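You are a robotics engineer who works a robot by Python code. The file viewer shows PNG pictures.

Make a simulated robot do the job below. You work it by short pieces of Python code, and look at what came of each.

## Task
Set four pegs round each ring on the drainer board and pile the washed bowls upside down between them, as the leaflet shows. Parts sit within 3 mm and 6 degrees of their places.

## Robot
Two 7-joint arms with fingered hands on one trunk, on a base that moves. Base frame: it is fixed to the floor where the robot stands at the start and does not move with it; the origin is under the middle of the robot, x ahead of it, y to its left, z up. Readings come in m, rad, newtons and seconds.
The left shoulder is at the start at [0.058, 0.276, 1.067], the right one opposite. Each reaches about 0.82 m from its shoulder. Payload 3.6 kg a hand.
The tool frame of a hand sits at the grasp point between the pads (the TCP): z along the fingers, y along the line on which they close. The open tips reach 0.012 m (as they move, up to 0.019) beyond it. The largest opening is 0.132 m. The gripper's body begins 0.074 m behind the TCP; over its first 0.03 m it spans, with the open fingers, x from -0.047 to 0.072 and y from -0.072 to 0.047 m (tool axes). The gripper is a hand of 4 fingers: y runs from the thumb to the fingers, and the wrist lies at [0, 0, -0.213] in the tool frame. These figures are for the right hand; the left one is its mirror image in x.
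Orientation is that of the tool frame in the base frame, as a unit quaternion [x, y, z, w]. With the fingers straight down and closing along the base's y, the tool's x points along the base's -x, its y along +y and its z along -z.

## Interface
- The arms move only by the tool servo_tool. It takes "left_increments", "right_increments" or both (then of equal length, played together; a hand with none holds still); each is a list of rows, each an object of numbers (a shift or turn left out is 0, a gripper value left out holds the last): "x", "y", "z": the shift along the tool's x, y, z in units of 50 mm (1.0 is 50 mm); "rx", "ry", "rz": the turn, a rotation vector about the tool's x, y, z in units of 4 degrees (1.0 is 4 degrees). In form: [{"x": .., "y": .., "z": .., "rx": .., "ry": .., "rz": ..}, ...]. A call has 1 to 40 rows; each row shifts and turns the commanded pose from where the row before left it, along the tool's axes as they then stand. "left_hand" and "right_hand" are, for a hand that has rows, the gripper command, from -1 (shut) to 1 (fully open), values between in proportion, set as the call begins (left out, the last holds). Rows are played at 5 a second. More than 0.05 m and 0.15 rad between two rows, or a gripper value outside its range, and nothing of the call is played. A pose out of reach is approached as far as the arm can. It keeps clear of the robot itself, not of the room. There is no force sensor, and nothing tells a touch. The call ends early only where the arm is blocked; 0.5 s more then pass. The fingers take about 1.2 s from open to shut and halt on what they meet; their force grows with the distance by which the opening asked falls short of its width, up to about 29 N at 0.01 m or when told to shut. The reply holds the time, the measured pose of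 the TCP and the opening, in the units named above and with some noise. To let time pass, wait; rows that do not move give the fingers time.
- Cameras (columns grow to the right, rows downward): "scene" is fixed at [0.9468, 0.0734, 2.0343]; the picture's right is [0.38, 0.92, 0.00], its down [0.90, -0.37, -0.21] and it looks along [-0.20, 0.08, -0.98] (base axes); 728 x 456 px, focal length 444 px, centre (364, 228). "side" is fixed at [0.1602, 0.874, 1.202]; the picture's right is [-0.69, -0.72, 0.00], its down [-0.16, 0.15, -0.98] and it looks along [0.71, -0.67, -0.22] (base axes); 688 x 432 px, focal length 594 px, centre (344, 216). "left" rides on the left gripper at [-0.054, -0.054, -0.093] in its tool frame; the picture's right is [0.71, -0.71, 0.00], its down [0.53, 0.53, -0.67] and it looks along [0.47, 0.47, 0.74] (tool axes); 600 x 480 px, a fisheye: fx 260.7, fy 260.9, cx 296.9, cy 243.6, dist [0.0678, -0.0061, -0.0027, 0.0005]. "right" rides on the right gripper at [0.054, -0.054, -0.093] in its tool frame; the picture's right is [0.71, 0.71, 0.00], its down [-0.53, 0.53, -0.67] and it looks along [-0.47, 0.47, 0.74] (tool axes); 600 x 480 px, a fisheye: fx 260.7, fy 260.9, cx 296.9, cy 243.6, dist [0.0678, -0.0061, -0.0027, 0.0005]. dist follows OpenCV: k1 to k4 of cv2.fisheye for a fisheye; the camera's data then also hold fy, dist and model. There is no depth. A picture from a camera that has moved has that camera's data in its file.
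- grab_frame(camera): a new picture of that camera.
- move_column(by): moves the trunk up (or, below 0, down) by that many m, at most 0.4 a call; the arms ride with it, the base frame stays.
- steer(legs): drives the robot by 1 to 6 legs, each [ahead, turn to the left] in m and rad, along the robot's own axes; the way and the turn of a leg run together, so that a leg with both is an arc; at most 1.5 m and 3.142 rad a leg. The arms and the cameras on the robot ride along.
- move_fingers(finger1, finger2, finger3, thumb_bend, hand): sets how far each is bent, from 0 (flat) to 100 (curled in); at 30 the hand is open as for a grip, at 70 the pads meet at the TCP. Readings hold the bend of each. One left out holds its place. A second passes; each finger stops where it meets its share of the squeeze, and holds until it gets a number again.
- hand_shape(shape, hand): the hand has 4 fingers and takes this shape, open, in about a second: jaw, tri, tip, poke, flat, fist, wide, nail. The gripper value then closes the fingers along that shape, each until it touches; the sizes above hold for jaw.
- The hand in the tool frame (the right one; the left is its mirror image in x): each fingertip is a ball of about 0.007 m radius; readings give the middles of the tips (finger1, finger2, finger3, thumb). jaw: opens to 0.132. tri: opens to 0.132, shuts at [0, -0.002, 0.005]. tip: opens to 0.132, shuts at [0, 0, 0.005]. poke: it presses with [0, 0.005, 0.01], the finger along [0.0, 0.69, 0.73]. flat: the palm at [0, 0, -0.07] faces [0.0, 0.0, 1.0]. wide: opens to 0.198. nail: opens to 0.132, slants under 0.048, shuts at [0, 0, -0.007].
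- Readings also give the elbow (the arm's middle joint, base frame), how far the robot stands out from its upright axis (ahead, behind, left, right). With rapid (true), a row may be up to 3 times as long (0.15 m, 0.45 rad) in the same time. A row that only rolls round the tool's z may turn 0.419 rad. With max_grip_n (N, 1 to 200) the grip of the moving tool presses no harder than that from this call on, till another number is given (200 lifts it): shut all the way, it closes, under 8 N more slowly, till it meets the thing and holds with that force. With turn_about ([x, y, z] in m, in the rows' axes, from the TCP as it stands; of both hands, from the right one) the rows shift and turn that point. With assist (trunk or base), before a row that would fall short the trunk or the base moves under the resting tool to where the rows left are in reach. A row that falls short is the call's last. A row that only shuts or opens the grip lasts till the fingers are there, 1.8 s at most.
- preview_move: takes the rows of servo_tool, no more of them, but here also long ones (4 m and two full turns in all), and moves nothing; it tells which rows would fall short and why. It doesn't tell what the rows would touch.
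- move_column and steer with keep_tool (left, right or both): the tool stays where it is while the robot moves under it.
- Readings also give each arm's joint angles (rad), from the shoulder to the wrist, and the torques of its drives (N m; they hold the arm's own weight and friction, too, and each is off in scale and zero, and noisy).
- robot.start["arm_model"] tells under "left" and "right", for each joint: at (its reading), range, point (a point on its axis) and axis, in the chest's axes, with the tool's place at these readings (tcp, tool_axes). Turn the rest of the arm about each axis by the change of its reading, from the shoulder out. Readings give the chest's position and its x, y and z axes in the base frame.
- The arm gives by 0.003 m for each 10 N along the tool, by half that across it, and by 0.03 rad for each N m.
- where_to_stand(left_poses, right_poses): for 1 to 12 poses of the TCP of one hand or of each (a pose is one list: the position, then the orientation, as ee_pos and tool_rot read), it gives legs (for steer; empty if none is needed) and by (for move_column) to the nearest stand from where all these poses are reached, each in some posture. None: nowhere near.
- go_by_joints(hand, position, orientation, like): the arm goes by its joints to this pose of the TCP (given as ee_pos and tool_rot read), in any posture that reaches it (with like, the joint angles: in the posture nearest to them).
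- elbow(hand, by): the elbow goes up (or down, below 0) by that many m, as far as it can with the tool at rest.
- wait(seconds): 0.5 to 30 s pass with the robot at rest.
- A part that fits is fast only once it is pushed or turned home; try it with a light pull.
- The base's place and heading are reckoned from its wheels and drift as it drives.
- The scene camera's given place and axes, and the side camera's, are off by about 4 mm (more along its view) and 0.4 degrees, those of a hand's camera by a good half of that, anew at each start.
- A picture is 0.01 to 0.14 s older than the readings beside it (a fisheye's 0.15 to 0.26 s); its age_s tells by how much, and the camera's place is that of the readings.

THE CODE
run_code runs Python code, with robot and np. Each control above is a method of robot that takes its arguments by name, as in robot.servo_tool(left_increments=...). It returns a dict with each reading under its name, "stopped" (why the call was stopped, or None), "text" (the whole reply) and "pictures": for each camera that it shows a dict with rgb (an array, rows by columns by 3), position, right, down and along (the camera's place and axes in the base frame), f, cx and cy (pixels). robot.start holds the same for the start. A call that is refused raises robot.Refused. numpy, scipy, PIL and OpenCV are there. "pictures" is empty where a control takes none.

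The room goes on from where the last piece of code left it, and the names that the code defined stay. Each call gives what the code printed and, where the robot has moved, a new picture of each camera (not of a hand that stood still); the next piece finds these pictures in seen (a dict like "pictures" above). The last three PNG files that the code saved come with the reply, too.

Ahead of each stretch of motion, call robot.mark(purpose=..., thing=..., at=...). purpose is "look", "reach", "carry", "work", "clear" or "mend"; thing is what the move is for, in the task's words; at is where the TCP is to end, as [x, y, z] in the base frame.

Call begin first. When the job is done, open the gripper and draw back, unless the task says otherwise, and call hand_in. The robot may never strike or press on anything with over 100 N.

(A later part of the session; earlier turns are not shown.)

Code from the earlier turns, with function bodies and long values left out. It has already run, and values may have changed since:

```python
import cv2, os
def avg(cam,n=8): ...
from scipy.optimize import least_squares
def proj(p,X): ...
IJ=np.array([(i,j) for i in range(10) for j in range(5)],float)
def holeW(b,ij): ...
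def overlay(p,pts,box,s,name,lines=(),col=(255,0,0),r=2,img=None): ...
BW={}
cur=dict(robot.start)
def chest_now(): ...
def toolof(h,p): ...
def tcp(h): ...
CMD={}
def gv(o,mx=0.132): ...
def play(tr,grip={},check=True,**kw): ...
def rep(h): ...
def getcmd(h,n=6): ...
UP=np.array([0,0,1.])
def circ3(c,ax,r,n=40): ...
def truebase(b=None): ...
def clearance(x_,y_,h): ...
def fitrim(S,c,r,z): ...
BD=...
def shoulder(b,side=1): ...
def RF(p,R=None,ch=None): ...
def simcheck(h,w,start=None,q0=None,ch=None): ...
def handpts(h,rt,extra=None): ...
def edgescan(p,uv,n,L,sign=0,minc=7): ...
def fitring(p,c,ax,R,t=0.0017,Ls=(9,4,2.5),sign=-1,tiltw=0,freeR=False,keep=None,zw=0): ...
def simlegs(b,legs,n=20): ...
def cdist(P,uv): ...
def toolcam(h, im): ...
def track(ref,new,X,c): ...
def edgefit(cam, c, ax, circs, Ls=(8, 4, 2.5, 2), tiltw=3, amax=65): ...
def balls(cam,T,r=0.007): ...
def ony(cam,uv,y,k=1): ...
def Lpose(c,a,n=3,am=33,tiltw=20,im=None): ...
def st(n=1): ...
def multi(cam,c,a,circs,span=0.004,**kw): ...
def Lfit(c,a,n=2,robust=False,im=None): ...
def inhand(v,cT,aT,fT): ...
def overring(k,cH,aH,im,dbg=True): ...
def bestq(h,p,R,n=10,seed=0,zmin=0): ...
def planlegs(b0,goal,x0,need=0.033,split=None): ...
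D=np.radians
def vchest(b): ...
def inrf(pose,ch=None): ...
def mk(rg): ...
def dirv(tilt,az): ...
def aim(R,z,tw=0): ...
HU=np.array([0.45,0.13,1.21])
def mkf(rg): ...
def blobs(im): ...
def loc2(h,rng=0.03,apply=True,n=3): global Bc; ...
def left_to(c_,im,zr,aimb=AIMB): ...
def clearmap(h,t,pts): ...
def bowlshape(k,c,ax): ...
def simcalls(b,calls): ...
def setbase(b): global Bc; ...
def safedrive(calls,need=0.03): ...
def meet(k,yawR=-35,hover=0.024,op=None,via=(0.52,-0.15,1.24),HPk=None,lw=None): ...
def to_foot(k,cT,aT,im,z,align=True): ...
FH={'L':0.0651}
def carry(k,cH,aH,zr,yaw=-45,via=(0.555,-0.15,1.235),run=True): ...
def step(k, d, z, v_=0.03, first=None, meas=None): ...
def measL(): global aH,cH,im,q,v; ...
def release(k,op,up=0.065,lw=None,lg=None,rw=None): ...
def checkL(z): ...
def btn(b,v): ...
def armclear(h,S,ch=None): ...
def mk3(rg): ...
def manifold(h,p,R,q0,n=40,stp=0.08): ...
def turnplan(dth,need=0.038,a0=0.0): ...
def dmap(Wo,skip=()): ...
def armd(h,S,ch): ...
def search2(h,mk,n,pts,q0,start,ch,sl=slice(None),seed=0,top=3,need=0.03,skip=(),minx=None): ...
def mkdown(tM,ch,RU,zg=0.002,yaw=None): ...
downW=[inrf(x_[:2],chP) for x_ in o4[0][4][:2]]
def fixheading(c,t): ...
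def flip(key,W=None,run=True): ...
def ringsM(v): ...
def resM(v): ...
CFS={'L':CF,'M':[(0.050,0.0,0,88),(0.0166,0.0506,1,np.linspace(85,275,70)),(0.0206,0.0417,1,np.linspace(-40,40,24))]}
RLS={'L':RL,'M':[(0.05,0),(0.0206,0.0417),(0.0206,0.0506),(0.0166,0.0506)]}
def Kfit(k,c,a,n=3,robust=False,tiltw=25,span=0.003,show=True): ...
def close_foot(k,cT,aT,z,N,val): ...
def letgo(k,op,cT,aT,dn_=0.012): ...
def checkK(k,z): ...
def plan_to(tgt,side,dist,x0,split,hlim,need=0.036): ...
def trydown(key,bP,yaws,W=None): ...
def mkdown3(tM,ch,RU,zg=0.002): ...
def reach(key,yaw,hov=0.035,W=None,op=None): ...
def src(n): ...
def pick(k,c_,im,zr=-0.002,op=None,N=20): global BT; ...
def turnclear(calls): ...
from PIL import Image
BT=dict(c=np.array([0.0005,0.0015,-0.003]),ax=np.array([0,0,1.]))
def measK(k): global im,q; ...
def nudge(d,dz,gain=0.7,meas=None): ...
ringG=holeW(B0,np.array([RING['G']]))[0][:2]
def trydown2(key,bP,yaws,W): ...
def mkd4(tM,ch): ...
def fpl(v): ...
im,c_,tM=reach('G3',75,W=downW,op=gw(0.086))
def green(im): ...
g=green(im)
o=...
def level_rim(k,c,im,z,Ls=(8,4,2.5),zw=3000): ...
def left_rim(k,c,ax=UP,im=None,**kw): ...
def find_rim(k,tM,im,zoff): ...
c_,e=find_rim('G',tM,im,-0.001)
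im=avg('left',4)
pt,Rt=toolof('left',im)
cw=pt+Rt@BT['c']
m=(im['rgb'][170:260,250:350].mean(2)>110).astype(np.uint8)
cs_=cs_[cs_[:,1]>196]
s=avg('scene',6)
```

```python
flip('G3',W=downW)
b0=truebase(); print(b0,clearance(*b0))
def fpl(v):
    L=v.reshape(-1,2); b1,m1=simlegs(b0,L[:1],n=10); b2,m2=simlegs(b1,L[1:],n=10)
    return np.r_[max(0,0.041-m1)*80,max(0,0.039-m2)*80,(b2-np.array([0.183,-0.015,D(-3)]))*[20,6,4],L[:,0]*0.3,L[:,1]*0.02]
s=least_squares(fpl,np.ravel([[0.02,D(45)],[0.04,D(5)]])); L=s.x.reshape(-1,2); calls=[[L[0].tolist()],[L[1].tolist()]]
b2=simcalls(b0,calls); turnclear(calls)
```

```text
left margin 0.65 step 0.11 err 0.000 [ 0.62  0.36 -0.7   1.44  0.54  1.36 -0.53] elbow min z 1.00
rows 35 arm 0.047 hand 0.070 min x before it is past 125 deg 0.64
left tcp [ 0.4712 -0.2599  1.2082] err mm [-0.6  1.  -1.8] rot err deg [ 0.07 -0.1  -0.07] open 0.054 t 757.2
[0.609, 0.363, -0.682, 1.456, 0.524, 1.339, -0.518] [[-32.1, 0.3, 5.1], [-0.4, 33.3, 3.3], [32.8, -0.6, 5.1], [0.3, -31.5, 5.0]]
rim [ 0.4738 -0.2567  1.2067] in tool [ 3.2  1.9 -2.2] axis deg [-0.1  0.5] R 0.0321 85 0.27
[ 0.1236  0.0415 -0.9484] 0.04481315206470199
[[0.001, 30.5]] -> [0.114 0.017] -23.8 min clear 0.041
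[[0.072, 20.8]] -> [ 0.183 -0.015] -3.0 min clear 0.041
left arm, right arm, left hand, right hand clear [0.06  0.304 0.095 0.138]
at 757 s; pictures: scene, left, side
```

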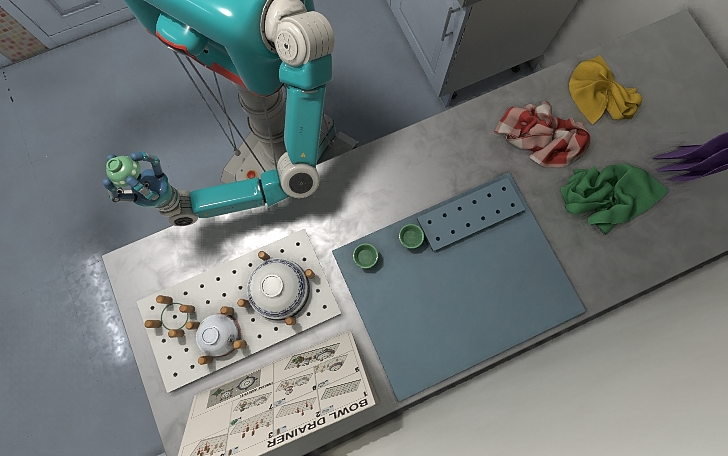

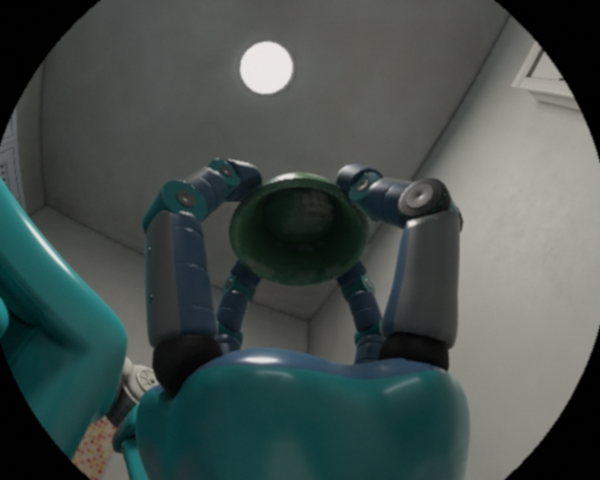

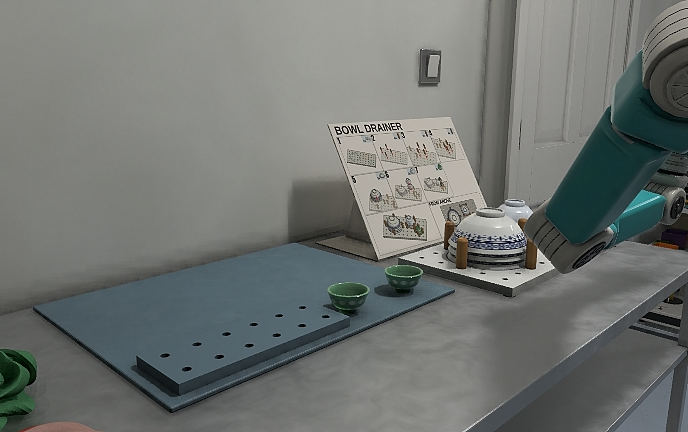

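```python
robot.mark(purpose='carry',thing='green bowl to the green ring',at=[float(x) for x in RF(HU,ch=vchest(b2))[0]])
safedrive(calls[:1]); setbase(truebase()+[0,0,-0.007]); b0=truebase()
def fpl(v):
    b2,m2=simlegs(b0,v.reshape(1,2),n=10); return np.r_[max(0,0.039-m2)*80,(b2-np.array([0.183,-0.015,D(-3)]))*[20,3,4]]
L2=least_squares(fpl,np.array(calls[1][0])).x; simcalls(b0,[[L2.tolist()]])
safedrive([[L2.tolist()]]); setbase(truebase()+[0,0,-0.005]); im,b=loc2('right')
for h in('left','right'): CMD[h]=getcmd(h)
tb=truebase(b); print([np.linalg.norm(shoulder(tb,1)-BW[k][:2]).round(3) for k in('G1','G2')],np.linalg.norm(shoulder(tb,-1)-ringG),clearance(*tb))
overlay(im,proj(im,holeW(b,IJ)),(120,0,600,300),2.5,'r.png',r=2)
```

```text
expected [ 0.1142  0.0174 -0.4157] min clearance 0.041 odometry [ 0.1191  0.0172 -0.3913]
[[0.067, 19.8]] -> [ 0.183 -0.013] -3.0 min clear 0.041
expected [ 0.183  -0.0128 -0.0523] min clearance 0.041 odometry [ 0.1819 -0.0126 -0.0495]
right holes 17 0.27 [ 0.6658 -0.0153  0.871   0.014 ] was [ 0.6646 -0.0194  0.8674  0.0101] base [ 0.1808 -0.0148 -0.0584]
base [ 0.1808 -0.0148] -3.3 clearance 0.042
[np.float64(0.571), np.float64(0.556)] 0.5502770469004088 0.041641491818846466
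at 762 s; pictures: scene, right, left, side, r.png
```

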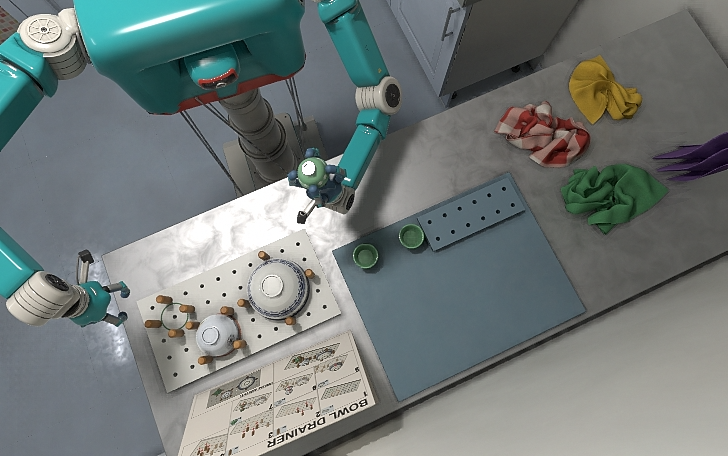

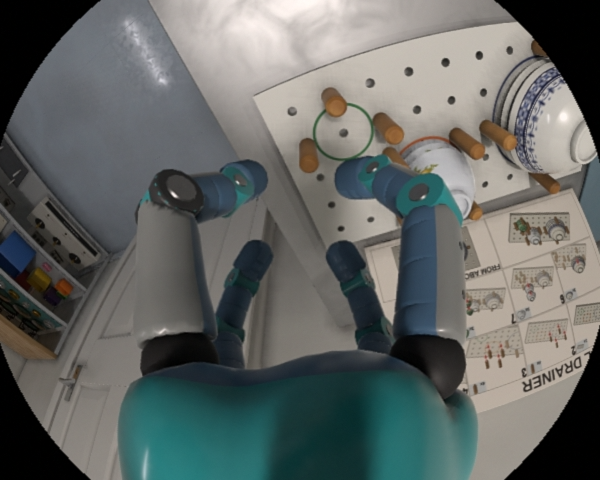

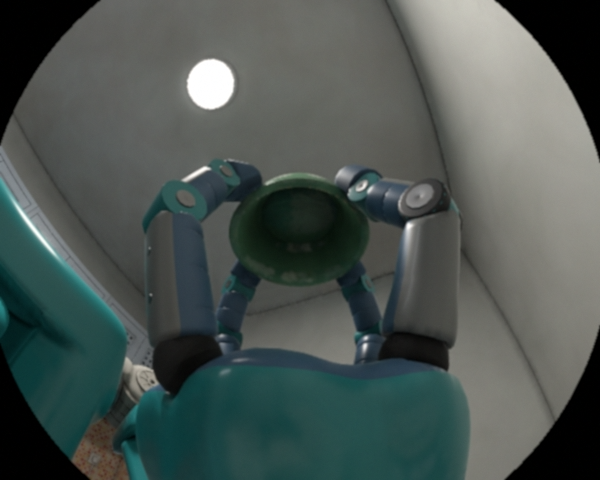

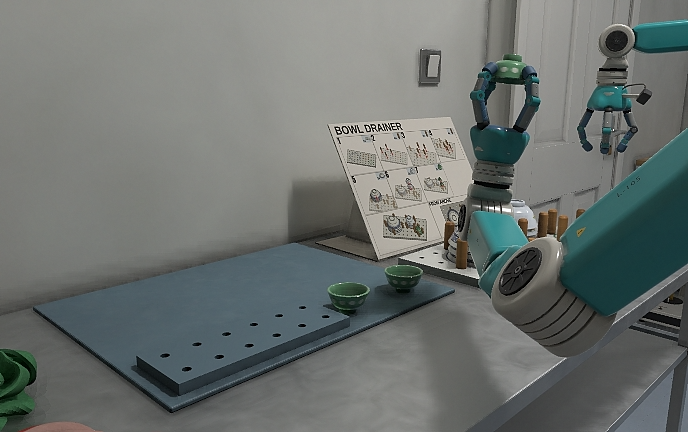

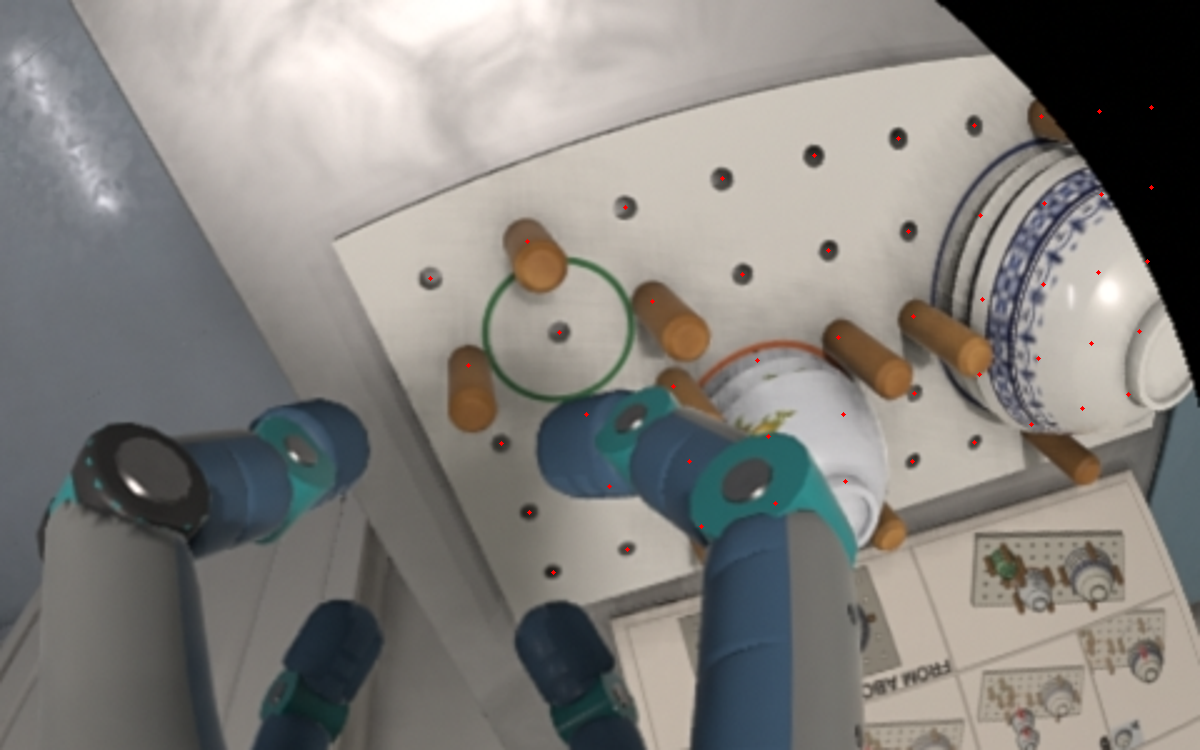

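```python
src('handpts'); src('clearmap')
s=avg('side',6); Image.fromarray(np.clip(s['rgb'][40:180,450:670],0,255).astype(np.uint8)).resize((1320,840),Image.BICUBIC).save('s.png')
Image.fromarray(np.clip(s['rgb'][45:100,475:550],0,255).astype(np.uint8)).resize((1200,880),Image.BICUBIC).save('c.png')
print(BT)
for HPk in ([0.475,0.045,1.165],[0.46,0.07,1.18],[0.45,0.08,1.19]):
    Rl=aim(inrf(CMD['left'])[1],dirv(170,-90)); S=simcheck('left',[(*RF(HPk,Rl),0.08)]); print('arm',armd('left',S,chest_now()))
    tl,tr,f=meet('G',yawR=-57,via=(0.50,-0.15,1.235),HPk=HPk)
```

```text
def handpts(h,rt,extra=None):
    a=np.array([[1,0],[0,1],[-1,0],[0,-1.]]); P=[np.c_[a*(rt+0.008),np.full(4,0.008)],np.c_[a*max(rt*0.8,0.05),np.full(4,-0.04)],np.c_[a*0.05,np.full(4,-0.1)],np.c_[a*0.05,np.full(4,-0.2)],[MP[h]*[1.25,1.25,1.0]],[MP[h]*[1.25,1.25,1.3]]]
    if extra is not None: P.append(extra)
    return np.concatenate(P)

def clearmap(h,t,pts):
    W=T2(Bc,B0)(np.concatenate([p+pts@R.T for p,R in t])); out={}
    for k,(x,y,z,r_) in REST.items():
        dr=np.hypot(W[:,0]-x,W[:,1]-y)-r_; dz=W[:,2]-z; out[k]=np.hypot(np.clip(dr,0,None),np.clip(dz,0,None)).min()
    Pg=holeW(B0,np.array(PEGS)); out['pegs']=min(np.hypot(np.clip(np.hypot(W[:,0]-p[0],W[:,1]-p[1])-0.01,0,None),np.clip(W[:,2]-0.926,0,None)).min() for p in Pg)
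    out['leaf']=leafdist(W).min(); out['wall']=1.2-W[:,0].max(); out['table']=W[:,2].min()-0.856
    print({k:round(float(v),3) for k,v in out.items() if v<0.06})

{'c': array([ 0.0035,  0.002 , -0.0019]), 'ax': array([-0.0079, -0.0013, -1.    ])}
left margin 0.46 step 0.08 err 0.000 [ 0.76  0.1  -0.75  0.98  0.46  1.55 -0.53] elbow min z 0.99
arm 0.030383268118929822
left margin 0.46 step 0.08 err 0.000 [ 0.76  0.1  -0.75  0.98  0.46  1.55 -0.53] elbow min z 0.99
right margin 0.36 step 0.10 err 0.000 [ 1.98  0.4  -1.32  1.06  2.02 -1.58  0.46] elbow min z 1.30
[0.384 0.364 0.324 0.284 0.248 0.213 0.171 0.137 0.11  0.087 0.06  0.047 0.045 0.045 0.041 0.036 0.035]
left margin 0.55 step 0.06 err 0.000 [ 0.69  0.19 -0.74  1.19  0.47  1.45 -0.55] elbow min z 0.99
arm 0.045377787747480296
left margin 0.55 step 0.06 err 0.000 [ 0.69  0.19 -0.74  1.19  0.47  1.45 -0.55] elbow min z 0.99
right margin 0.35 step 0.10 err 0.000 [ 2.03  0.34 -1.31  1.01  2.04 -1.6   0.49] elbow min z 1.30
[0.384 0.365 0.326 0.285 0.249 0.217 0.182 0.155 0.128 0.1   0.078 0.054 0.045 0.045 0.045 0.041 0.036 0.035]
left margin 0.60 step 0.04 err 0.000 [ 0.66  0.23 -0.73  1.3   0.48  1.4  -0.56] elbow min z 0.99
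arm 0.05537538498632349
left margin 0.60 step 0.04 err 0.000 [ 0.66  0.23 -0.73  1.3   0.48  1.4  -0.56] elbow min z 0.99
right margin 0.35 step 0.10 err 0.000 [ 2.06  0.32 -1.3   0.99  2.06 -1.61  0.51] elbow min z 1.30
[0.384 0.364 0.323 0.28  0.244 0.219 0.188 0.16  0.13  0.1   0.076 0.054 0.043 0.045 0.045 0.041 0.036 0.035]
at 762 s; pictures: s.png, c.png
```

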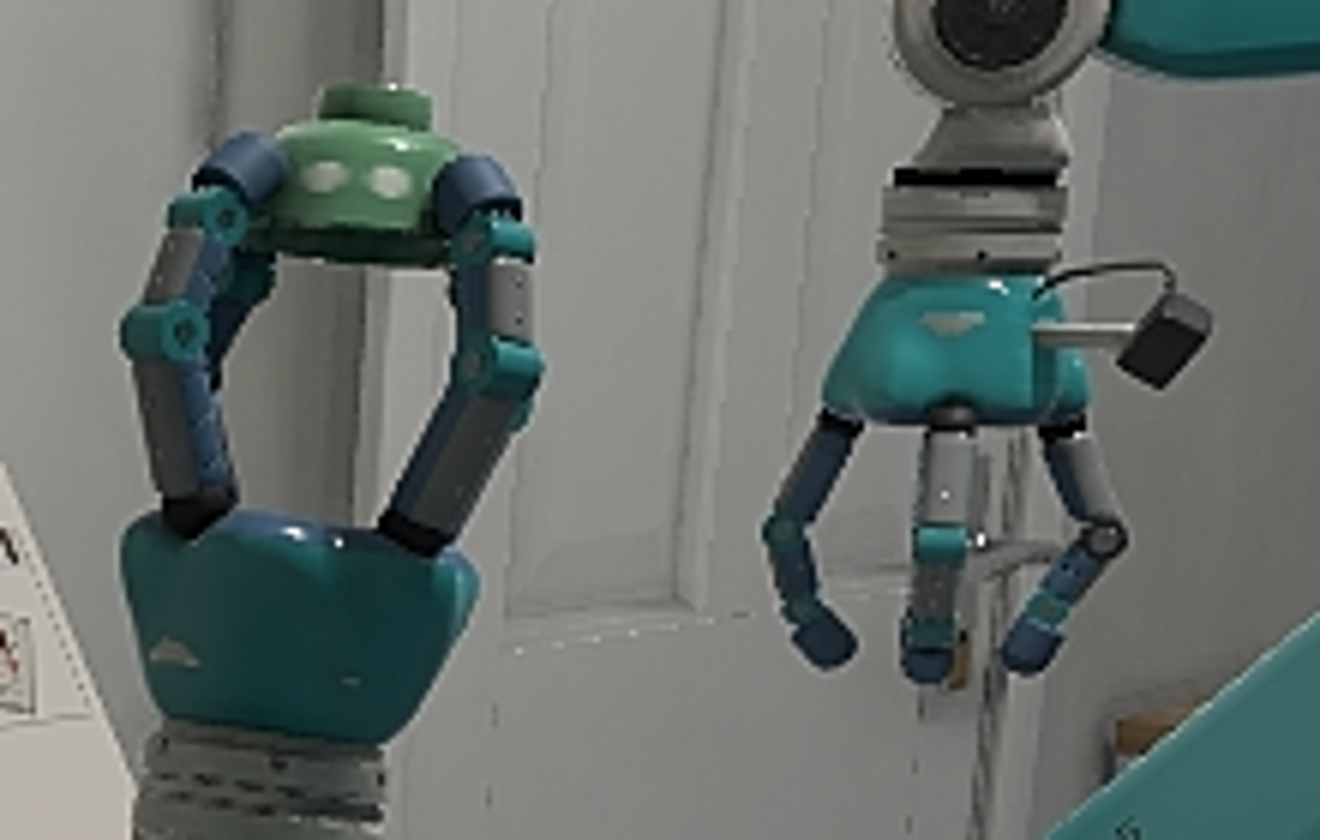

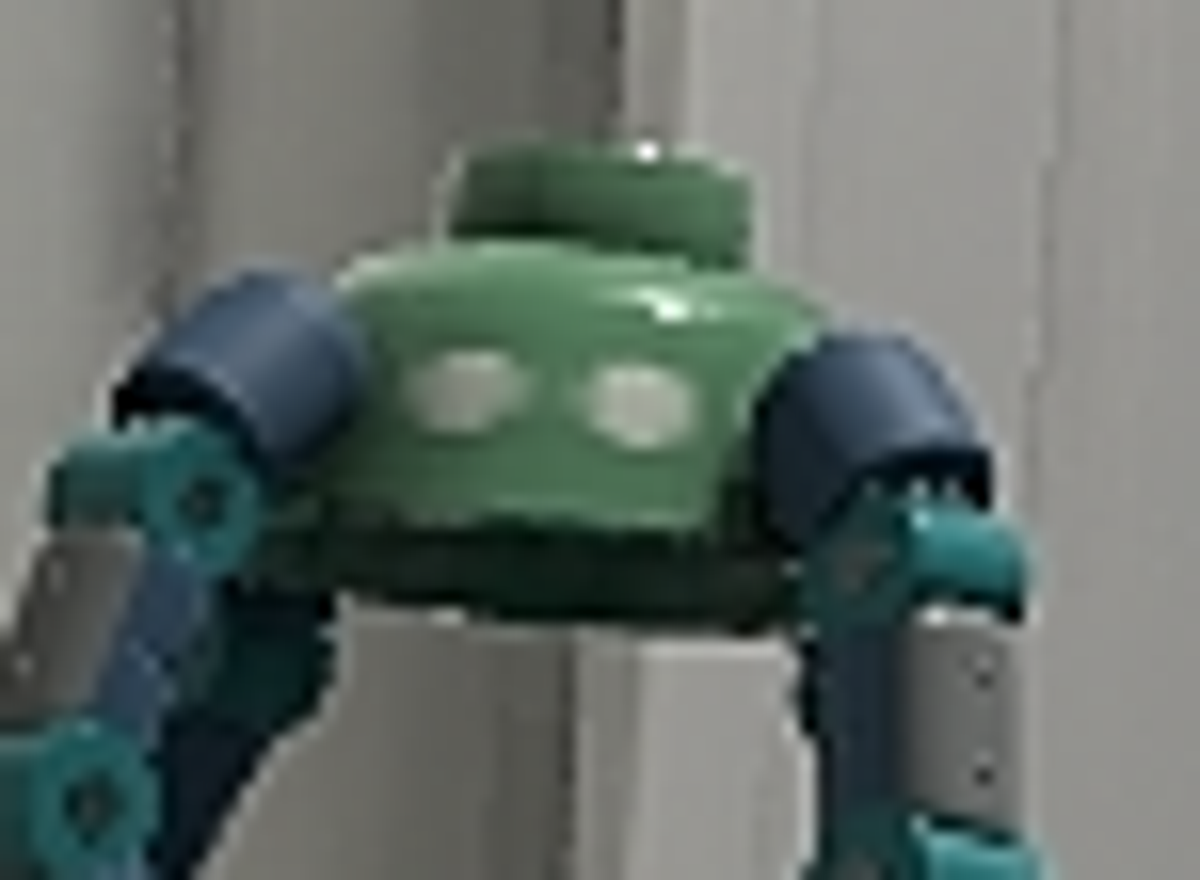

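```python
HPG=[0.46,0.07,1.18]; BT['c']=np.array([0.002,0.001,-0.002])
tl,tr,f=meet('G',yawR=-57,via=(0.50,-0.15,1.235),HPk=HPG); clearmap('right',tr,handpts('right',0.04))
robot.mark(purpose='reach',thing='green bowl, by its foot',at=[float(x) for x in f])
play({'left':tl,'right':tr},{'right':gv(0.041)}); rep('left'); rep('right')
pl,Rl=tcp('left'); pr,Rr=tcp('right'); c=Rr.T@(pl+Rl@BT['c']-pr); a=Rr.T@Rl[:,2]; print((c*1e3).round(1),a)
im=avg('right',8); cam=toolcam('right',im); g=green(cam)
A=np.concatenate([im['rgb'][100:260,230:380],g['rgb'][100:260,230:380]],1)
Image.fromarray(np.clip(A,0,255).astype(np.uint8)).resize((1500,800),Image.BICUBIC).save('c.png')
overlay(cam,[],(230,100,380,260),7,'r.png',lines=[proj(cam,circ3(c+a*h,a,r_,100)) for r_,h in[(0.0321,0),(0.0129,0.028),(0.0129,0.0363)]])
```

```text
left margin 0.55 step 0.06 err 0.000 [ 0.69  0.19 -0.74  1.19  0.47  1.45 -0.55] elbow min z 0.99
right margin 0.35 step 0.10 err 0.000 [ 2.03  0.34 -1.31  1.01  2.04 -1.6   0.49] elbow min z 1.30
[0.384 0.365 0.326 0.285 0.249 0.218 0.182 0.155 0.129 0.1   0.078 0.054 0.045 0.044 0.043 0.041 0.037 0.036]
{}
left tcp [0.6318 0.0205 1.1793] err mm [-2.5  0.3 -0.7] rot err deg [0.14 0.04 0.01] open 0.0539 t 765.9
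right tcp [0.6348 0.0111 1.2371] err mm [ 1.7 -1.1 -0.7] rot err deg [ 0.17 -0.01 -0.1 ] open 0.0408 t 765.9
[ 3.3 -2.8 60.5] [-0.0001  0.0013 -1.    ]
at 766 s; pictures: scene, right, left, side, c.png, r.png
```

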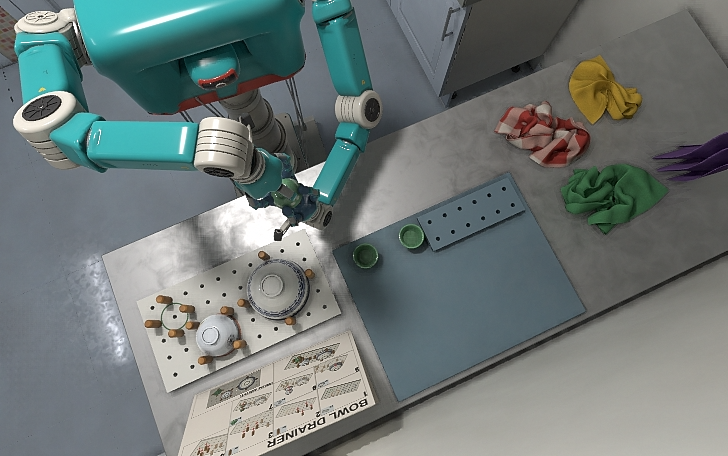

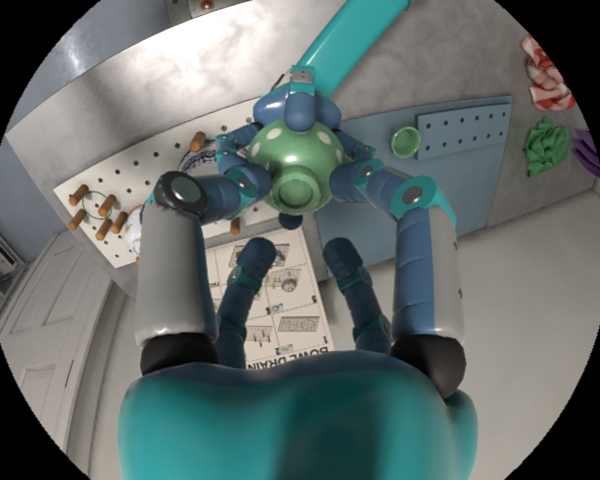

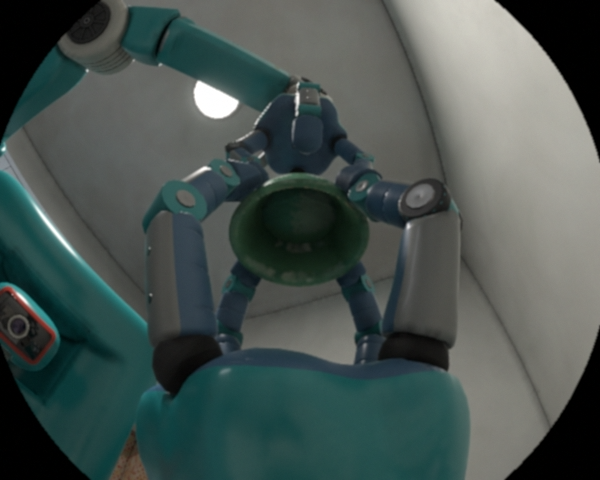

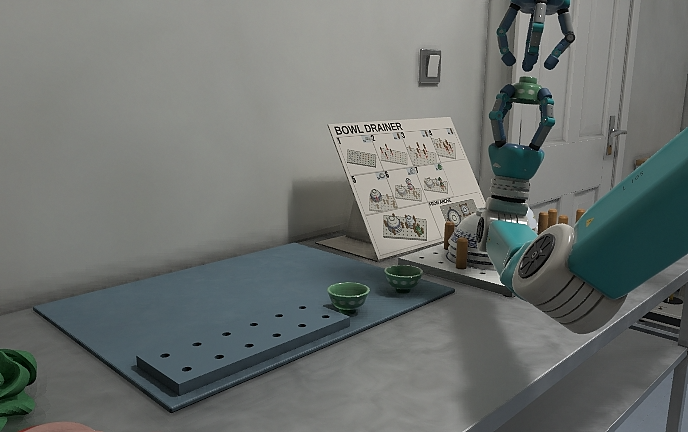

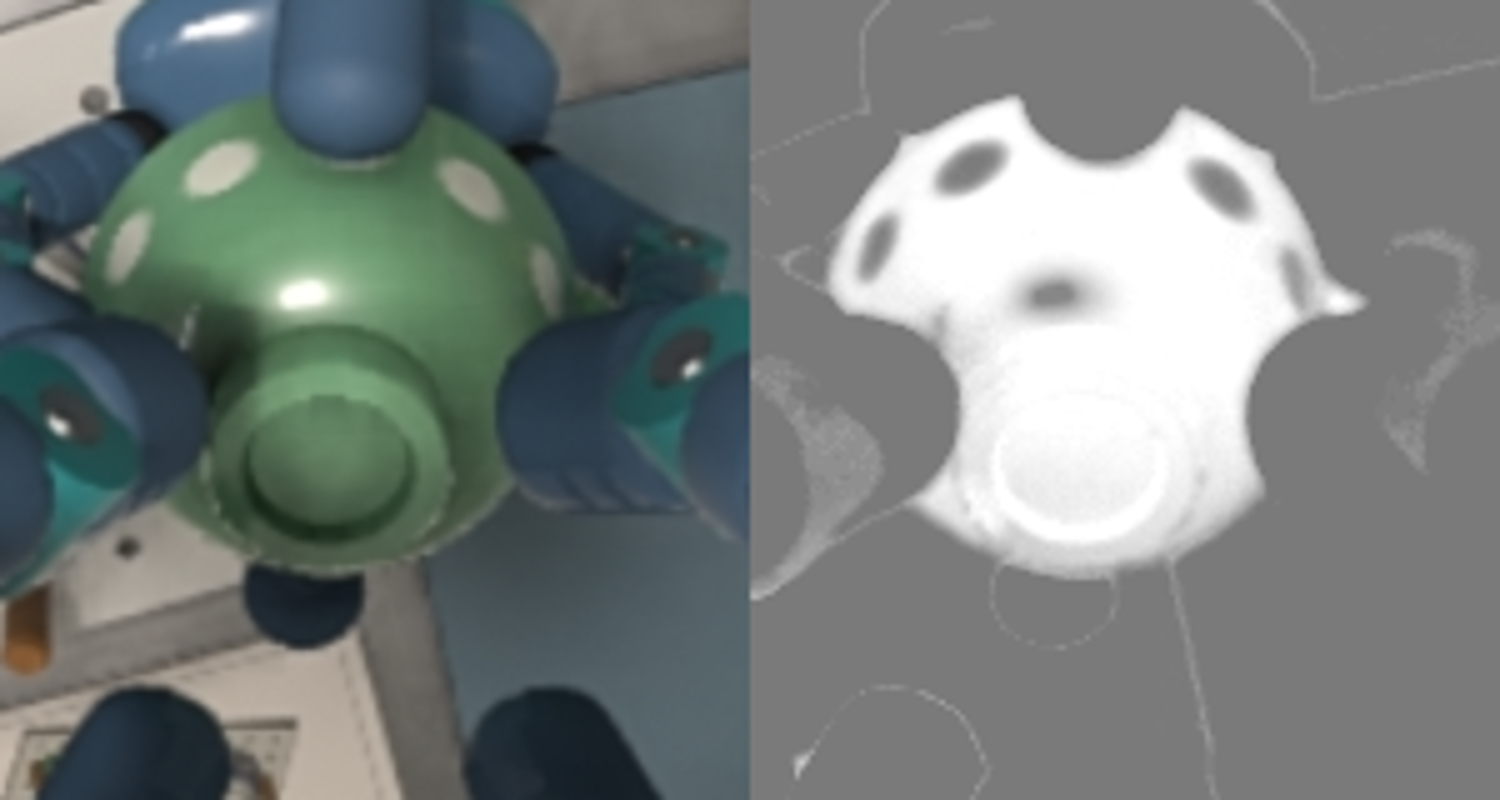

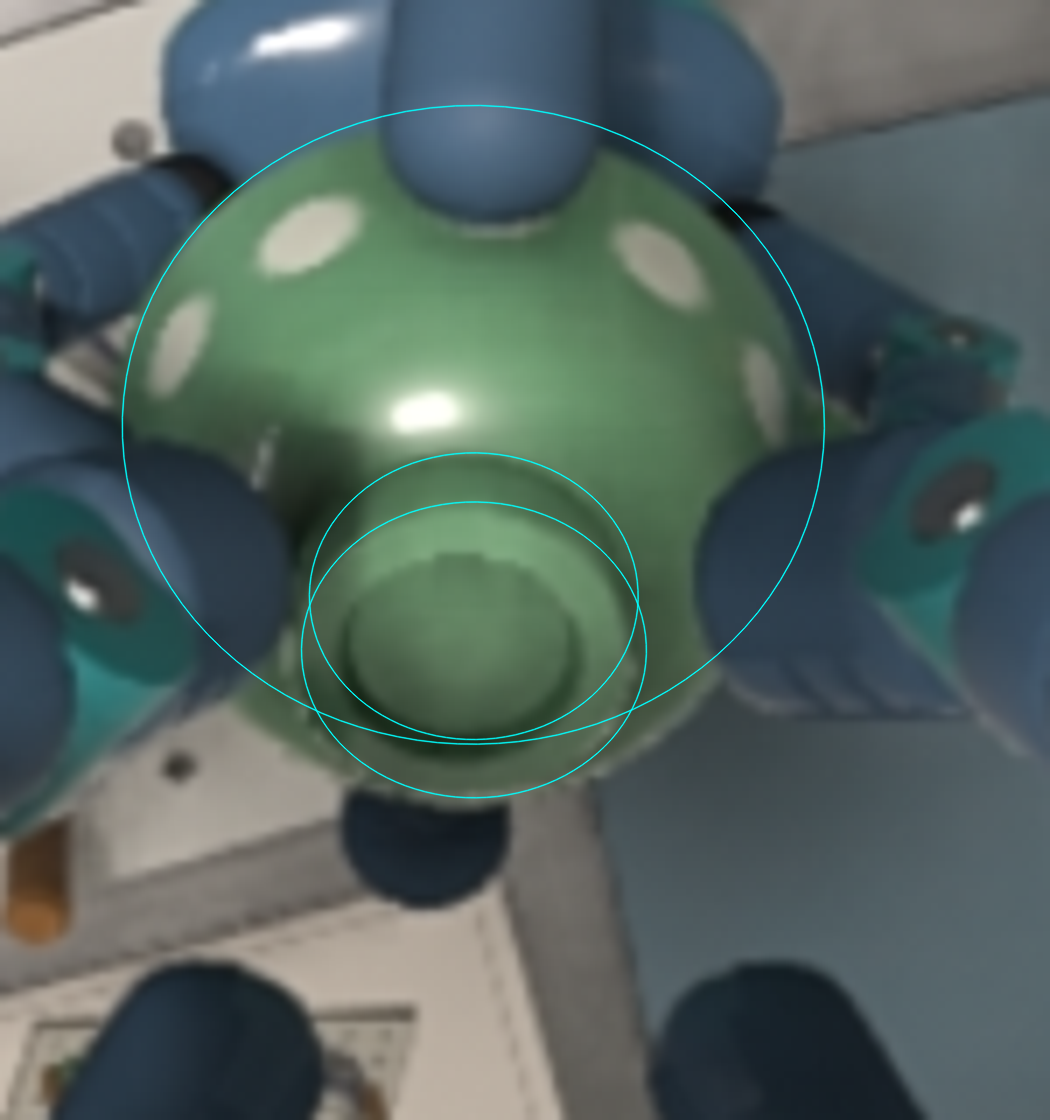

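```python
Z=lambda P:np.array(P,float)/7+[230,100]
OG={'rim':Z([(128,330),(150,285),(185,240),(230,198),(300,157),(365,134),(612,153),(680,186),(740,240),(788,315),(806,375)]),
    'fb':Z([(348,500),(400,467),(465,456),(530,470),(590,512)]),
    'fo':Z([(400,514),(465,501),(540,517),(600,562),(633,660),(298,650),(465,796),(560,772),(370,772)]),
    'fi':Z([(345,645),(400,568),(460,553),(530,573),(581,650),(545,730),(465,765),(380,728)])}
def ringsG(v):
    ax=np.array([v[3],v[4],-1]); ax/=np.linalg.norm(ax); c=v[:3]
    return ax,{'rim':(c,0.0321),'fb':(c+ax*v[5],v[6]),'fo':(c+ax*v[7],v[6]),'fi':(c+ax*v[7],v[8])}
def resG(v):
    ax,Rg=ringsG(v); return np.r_[np.concatenate([cdist(P,proj(cam,circ3(Rg[k][0],ax,Rg[k][1],400)[:-1])) for k,P in OG.items()])*2,(v[3:5]-a[:2])/0.012,(v[7]-0.0358)/0.0008,(v[2]-0.0605)/0.002]
s=least_squares(resG,np.r_[c,0,0,0.028,0.0129,0.0358,0.009],x_scale=1e-3); v=s.x; print((v*1e3).round(1),np.abs(s.fun).mean().round(2))
ax,Rg=ringsG(v)
overlay(cam,np.concatenate(list(OG.values())),(230,100,380,260),7,'r.png',lines=[proj(cam,circ3(c_,ax,r_,100)) for c_,r_ in Rg.values()])
sd=avg('side',8); pr,Rr=toolof('right',im)
ln=[proj(sd,circ3(pr+Rr@c_,Rr@ax,r_,100)) for c_,r_ in Rg.values()]
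overlay(sd,[],(500,55,560,115),16,'s.png',lines=ln[:3])
```

```text
[ 1.9 -2.9 59.8 14.1 -1.2 26.5 12.8 34.9  9. ] 0.53
at 766 s; pictures: r.png, s.png
```

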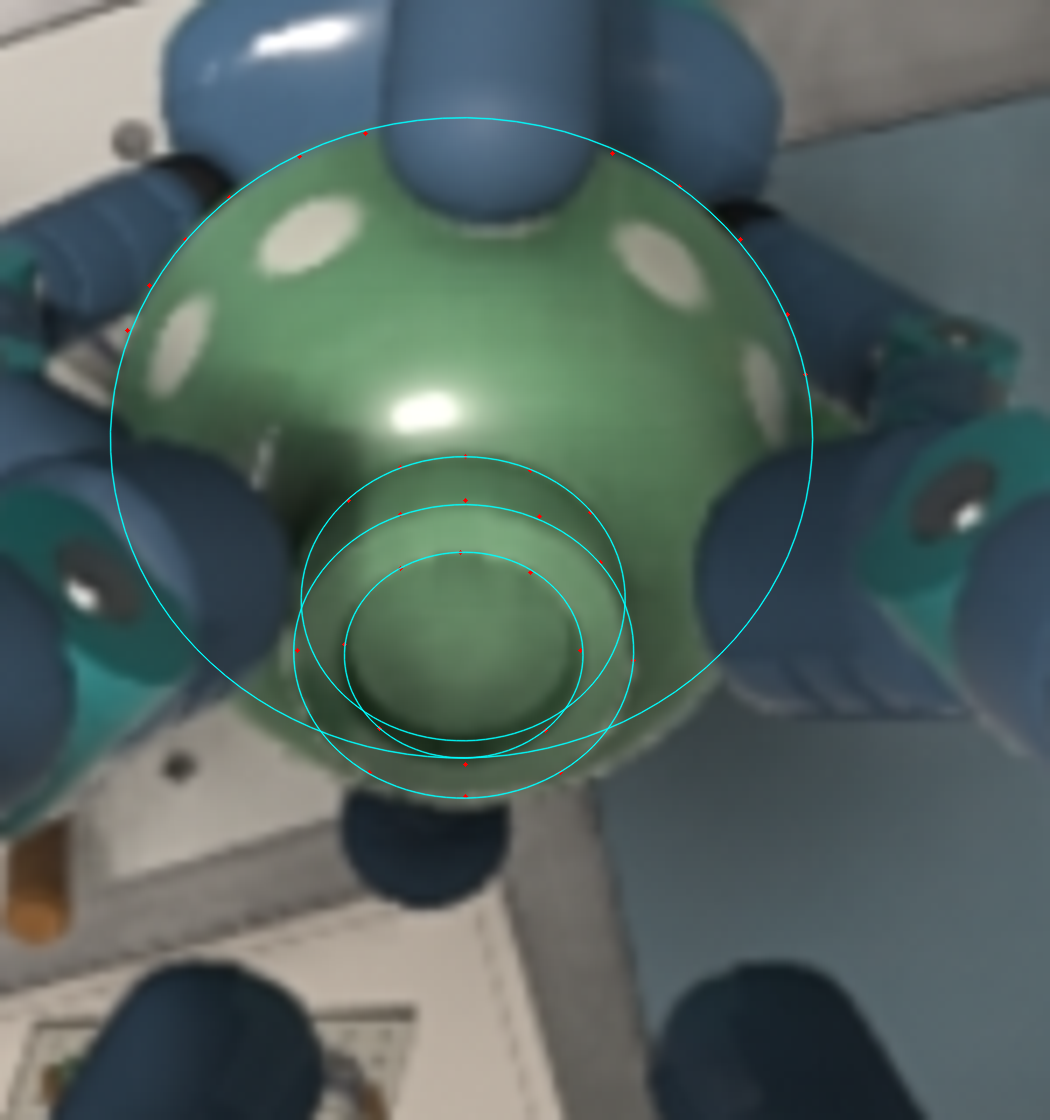

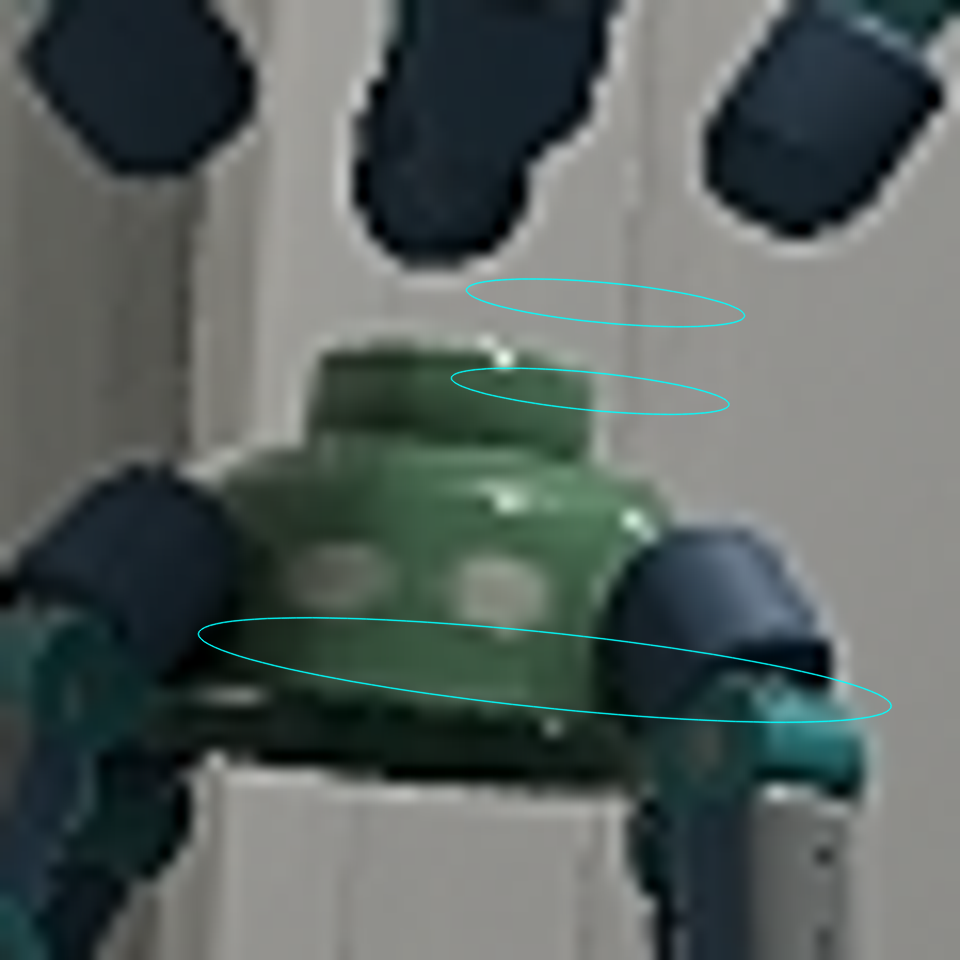

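```python
FH['G']=0.0349; RLS['G']=[(0.0321,0),(0.0128,0.0265),(0.0128,0.0349),(0.009,0.0349)]
CFS['G']=[(0.0321,0.0,0,85),(0.009,0.0349,1,np.linspace(-175,180,72)),(0.0128,0.0265,1,np.linspace(-45,45,24))]
BD['G'].update(H=0.0366,fr=0.0128,fh=0.0084)
def Kfit(k,c,a,n=3,robust=False,tiltw=25,span=0.003,show=True):
    im=avg('right',n); cam=toolcam('right',im); Ls=(4,2.5,2) if k!='G' else (3,2,1.5); o=edgefit(cam,c,a,CFS[k],Ls=Ls,tiltw=tiltw)
    if robust or o[2]<90: o=multi(cam,c,a,CFS[k],span=span if k!='G' else 0.0015,Ls=Ls,tiltw=tiltw)
    print('rim',(o[0]*1e3).round(1),'foot',((o[0]+o[1]*FH[k])*1e3).round(1),np.degrees(o[1][:2]).round(1),o[2],round(o[3],2),'tips',(np.array(cur['right_fingertips'])*1e3).round(1).tolist(),cur['clock'])
    if show: overlay(cam,o[4],(190,60,410,290) if k!='G' else (220,105,380,275),5 if k!='G' else 6.5,'r.png',r=1,lines=[proj(cam,circ3(o[0]+o[1]*h,o[1],r_,100)) for r_,h in RLS[k]])
    return o[0],o[1],im,cam
cT,aT,im,cam=Kfit('G',v[:3],ax,n=6,robust=True)
```

```text
rim [ 1.7 -3.  57.7] foot [ 2.9 -3.8 22.8] [ 2.  -1.2] 128 0.21 tips [[26.9, -0.3, 5.8], [0.4, 27.6, 5.3], [-27.7, 0.1, 4.8], [-0.2, -26.7, 4.5]] 765.9
at 766 s; pictures: r.png
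```

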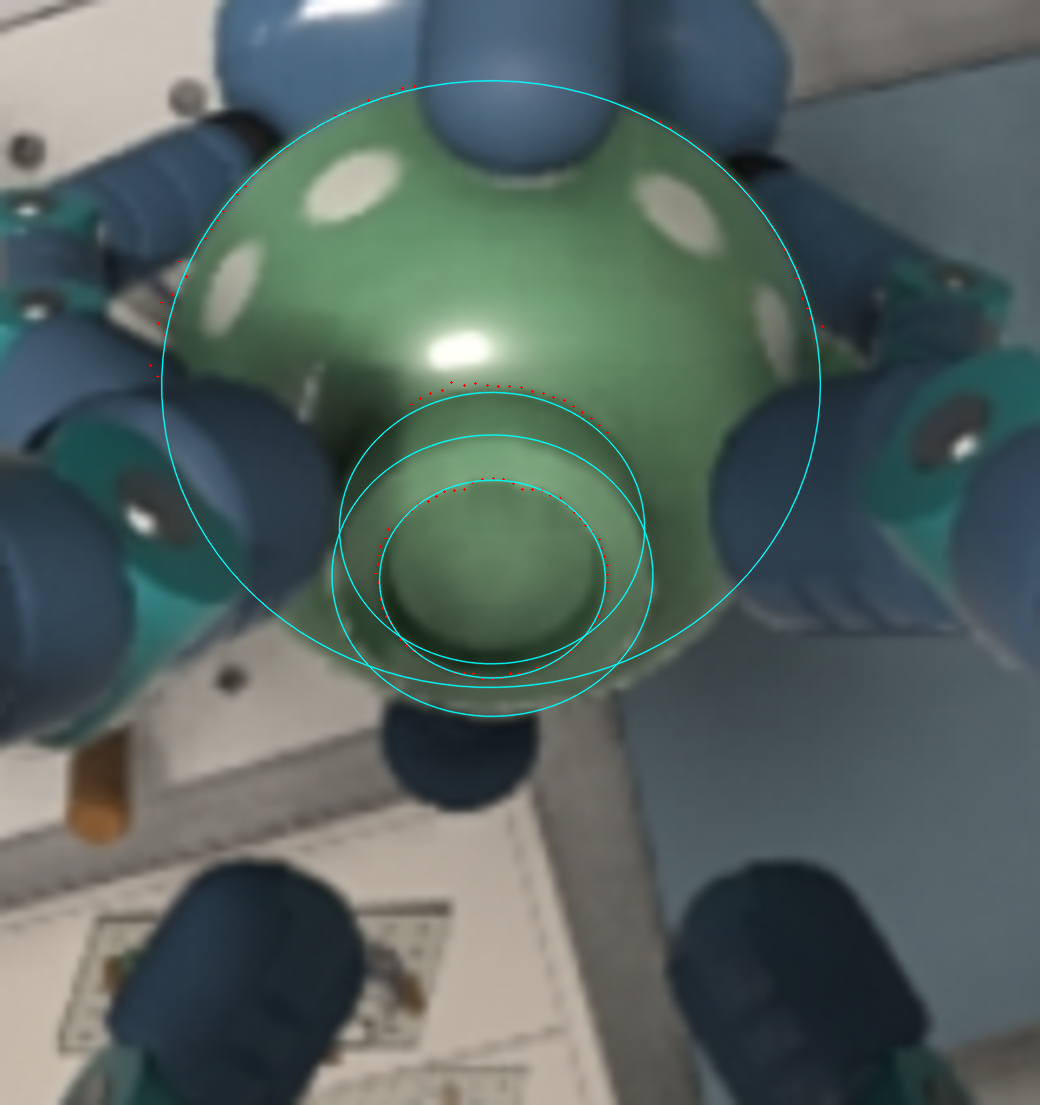

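```python
def sidefoot(cT,aT,im,show=True,sh0=(-9.3,4.4)):
    sd=avg('side',8); pr,Rr=toolof('right',im); T_=np.array(cur['right_fingertips']); W=pr+T_@Rr.T
    # silhouettes of the two outermost fingertip balls (lower arcs), and of the foot's top
    uvT=proj(sd,W); ids=[uvT[:,0].argmin(),uvT[:,0].argmax()]; sh=np.array(sh0,float); rb=0.0075
    def ballarc(i,rb,ang):
        v_=W[i]-sd['position']; v_/=np.linalg.norm(v_); e1=Rr[:,2]-v_*(Rr[:,2]@v_); e1/=np.linalg.norm(e1); e2=np.cross(v_,e1)
        inn=np.sign(e2@(pr-W[i])); return proj(sd,W[i]+rb*(np.outer(np.cos(ang),e1)+np.outer(np.sin(ang)*inn,e2)))
    ang=np.radians(np.linspace(-35,110,24))
    for L in (3,2,1.5):
        E=[]
        for i in ids:
            uv=ballarc(i,rb,ang)+sh; n=uv-(uvT[i]+sh); n/=np.linalg.norm(n,axis=1)[:,None]; off=edgescan(sd,uv,n,L,1); ok=~np.isnan(off); E.append(((uv+n*np.nan_to_num(off)[:,None])[ok],n[ok],ok))
        s=least_squares(lambda v:np.concatenate([((ballarc(i,v[2]*1e-3,ang)[ok]+v[:2]-e)*n).sum(1) for i,(e,n,ok) in zip(ids,E)]),np.r_[sh,rb*1e3],loss='soft_l1',f_scale=0.3); sh=s.x[:2]; rb=s.x[2]*1e-3
    print('shift',sh.round(2),'ball r %.1f'%(rb*1e3),'res',np.abs(s.fun).mean().round(2))
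    ln=[ballarc(i,rb,ang)+sh for i in ids]+[proj(sd,circ3(pr+Rr@(cT+aT*h),Rr@aT,r_,100))+sh for r_,h in RLS['G'][:3]]
    u=proj(sd,pr+Rr@(cT+aT*FH['G']))[0]+sh; u=u.astype(int)
    overlay(sd,np.concatenate([e[0] for e in E]),(u[0]-30,u[1]-24,u[0]+30,u[1]+32),18,'s.png',lines=ln,r=2); return sd,sh
sd,sh=sidefoot(v[:3],ax,im)
```

```text
shift [-7.8   2.89] ball r 6.0 res 0.43
at 766 s; pictures: s.png
```

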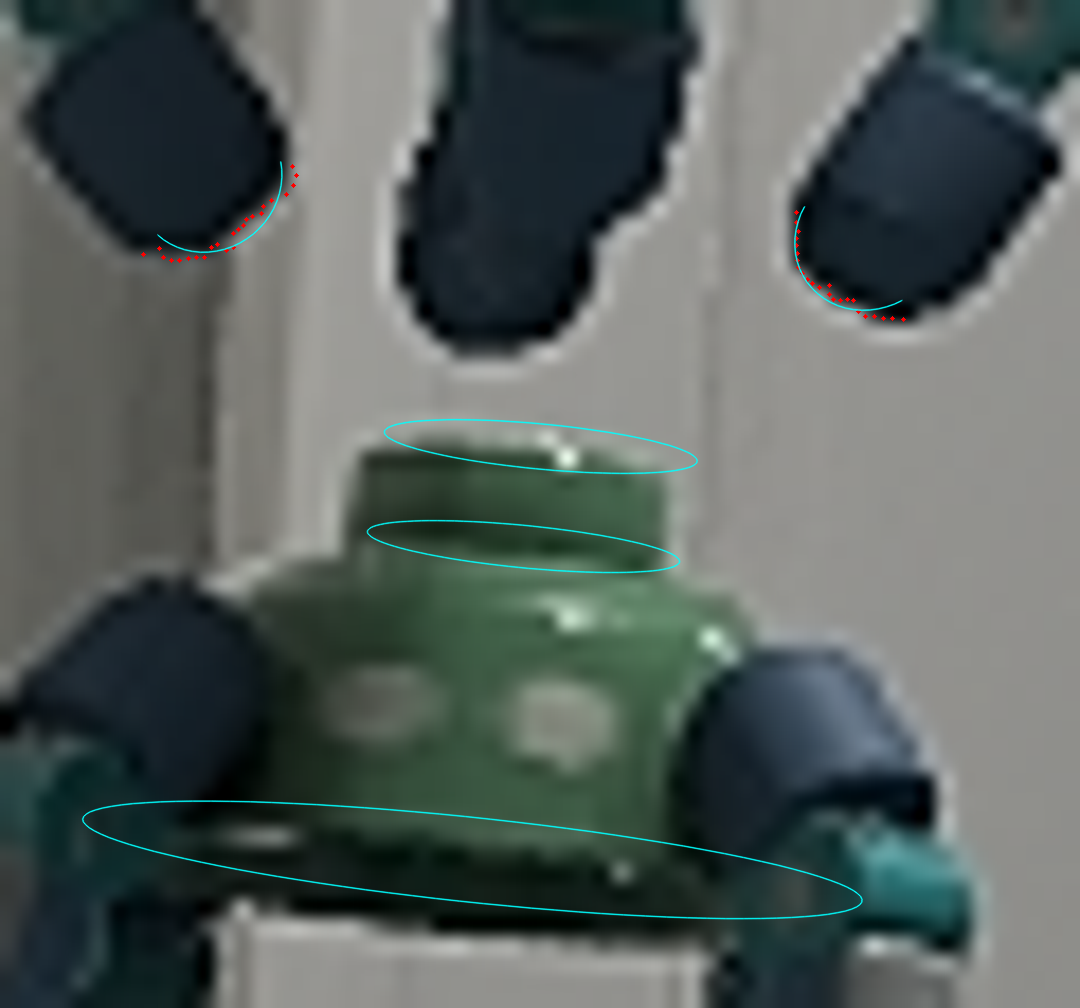

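```python
o=edgefit(cam,cT,aT,CFS['G'],Ls=(2,1.5),tiltw=25); E=o[4]
def near(c_,r_,th=2.2):
    return E[np.abs(cdist(E,proj(cam,circ3(c_,aT,r_,400)[:-1])))<th]
OA={'rim':near(cT,0.0321,1.0),'fi':near(cT+aT*0.0349,0.009,1.3),'fb':near(cT+aT*0.0265,0.0128,2.2)}
OA['rim']=OA['rim'][OA['rim'][:,1]<160]; OA['fb']=OA['fb'][OA['fb'][:,1]<175]; OA['fi']=OA['fi'][OA['fi'][:,1]>177]
def rs(v):
    ax=np.array([v[3],v[4],-1]); ax/=np.linalg.norm(ax); c=v[:3]; Rg={'rim':(c,v[5]),'fb':(c+ax*v[6],0.0130),'fi':(c+ax*v[7],v[8])}
    return np.r_[np.concatenate([cdist(P,proj(cam,circ3(Rg[k][0],ax,Rg[k][1],400)[:-1])) for k,P in OA.items()]),(v[3:5]-a[:2])/0.003,(v[2]-v[7]-0.0256)/0.0001,(v[7]-0.0352)/0.0002]
s=least_squares(rs,np.r_[cT,0,0,0.0326,0.0265,0.035,0.009],x_scale=1e-3,loss='soft_l1',f_scale=0.5); vv=s.x; print((vv*1e3).round(1),np.median(np.abs(s.fun)).round(2),{k:len(P) for k,P in OA.items()})
FH['G']=vv[7]; RLS['G']=[(vv[5],0),(0.013,vv[6]),(0.013,vv[7]),(vv[8],vv[7])]
CFS['G']=[(vv[5],0.0,0,85),(vv[8],vv[7],1,np.linspace(-175,180,72)),(0.013,vv[6],1,np.linspace(-45,45,24))]
cT,aT,im,cam=Kfit('G',vv[:3],np.r_[vv[3:5],-1],n=6,robust=True,tiltw=40)
```

```text
[ 1.5 -2.7 60.8  1.4  2.5 32.  25.  35.2  9.3] 0.14 {'rim': 60, 'fi': 71, 'fb': 17}
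rim [ 1.5 -2.7 60.9] foot [ 1.6 -2.6 25.7] [0.2 0.2] 152 0.14 tips [[26.9, -0.3, 5.8], [0.4, 27.6, 5.3], [-27.7, 0.1, 4.8], [-0.2, -26.7, 4.5]] 765.9
at 766 s; pictures: r.png
```

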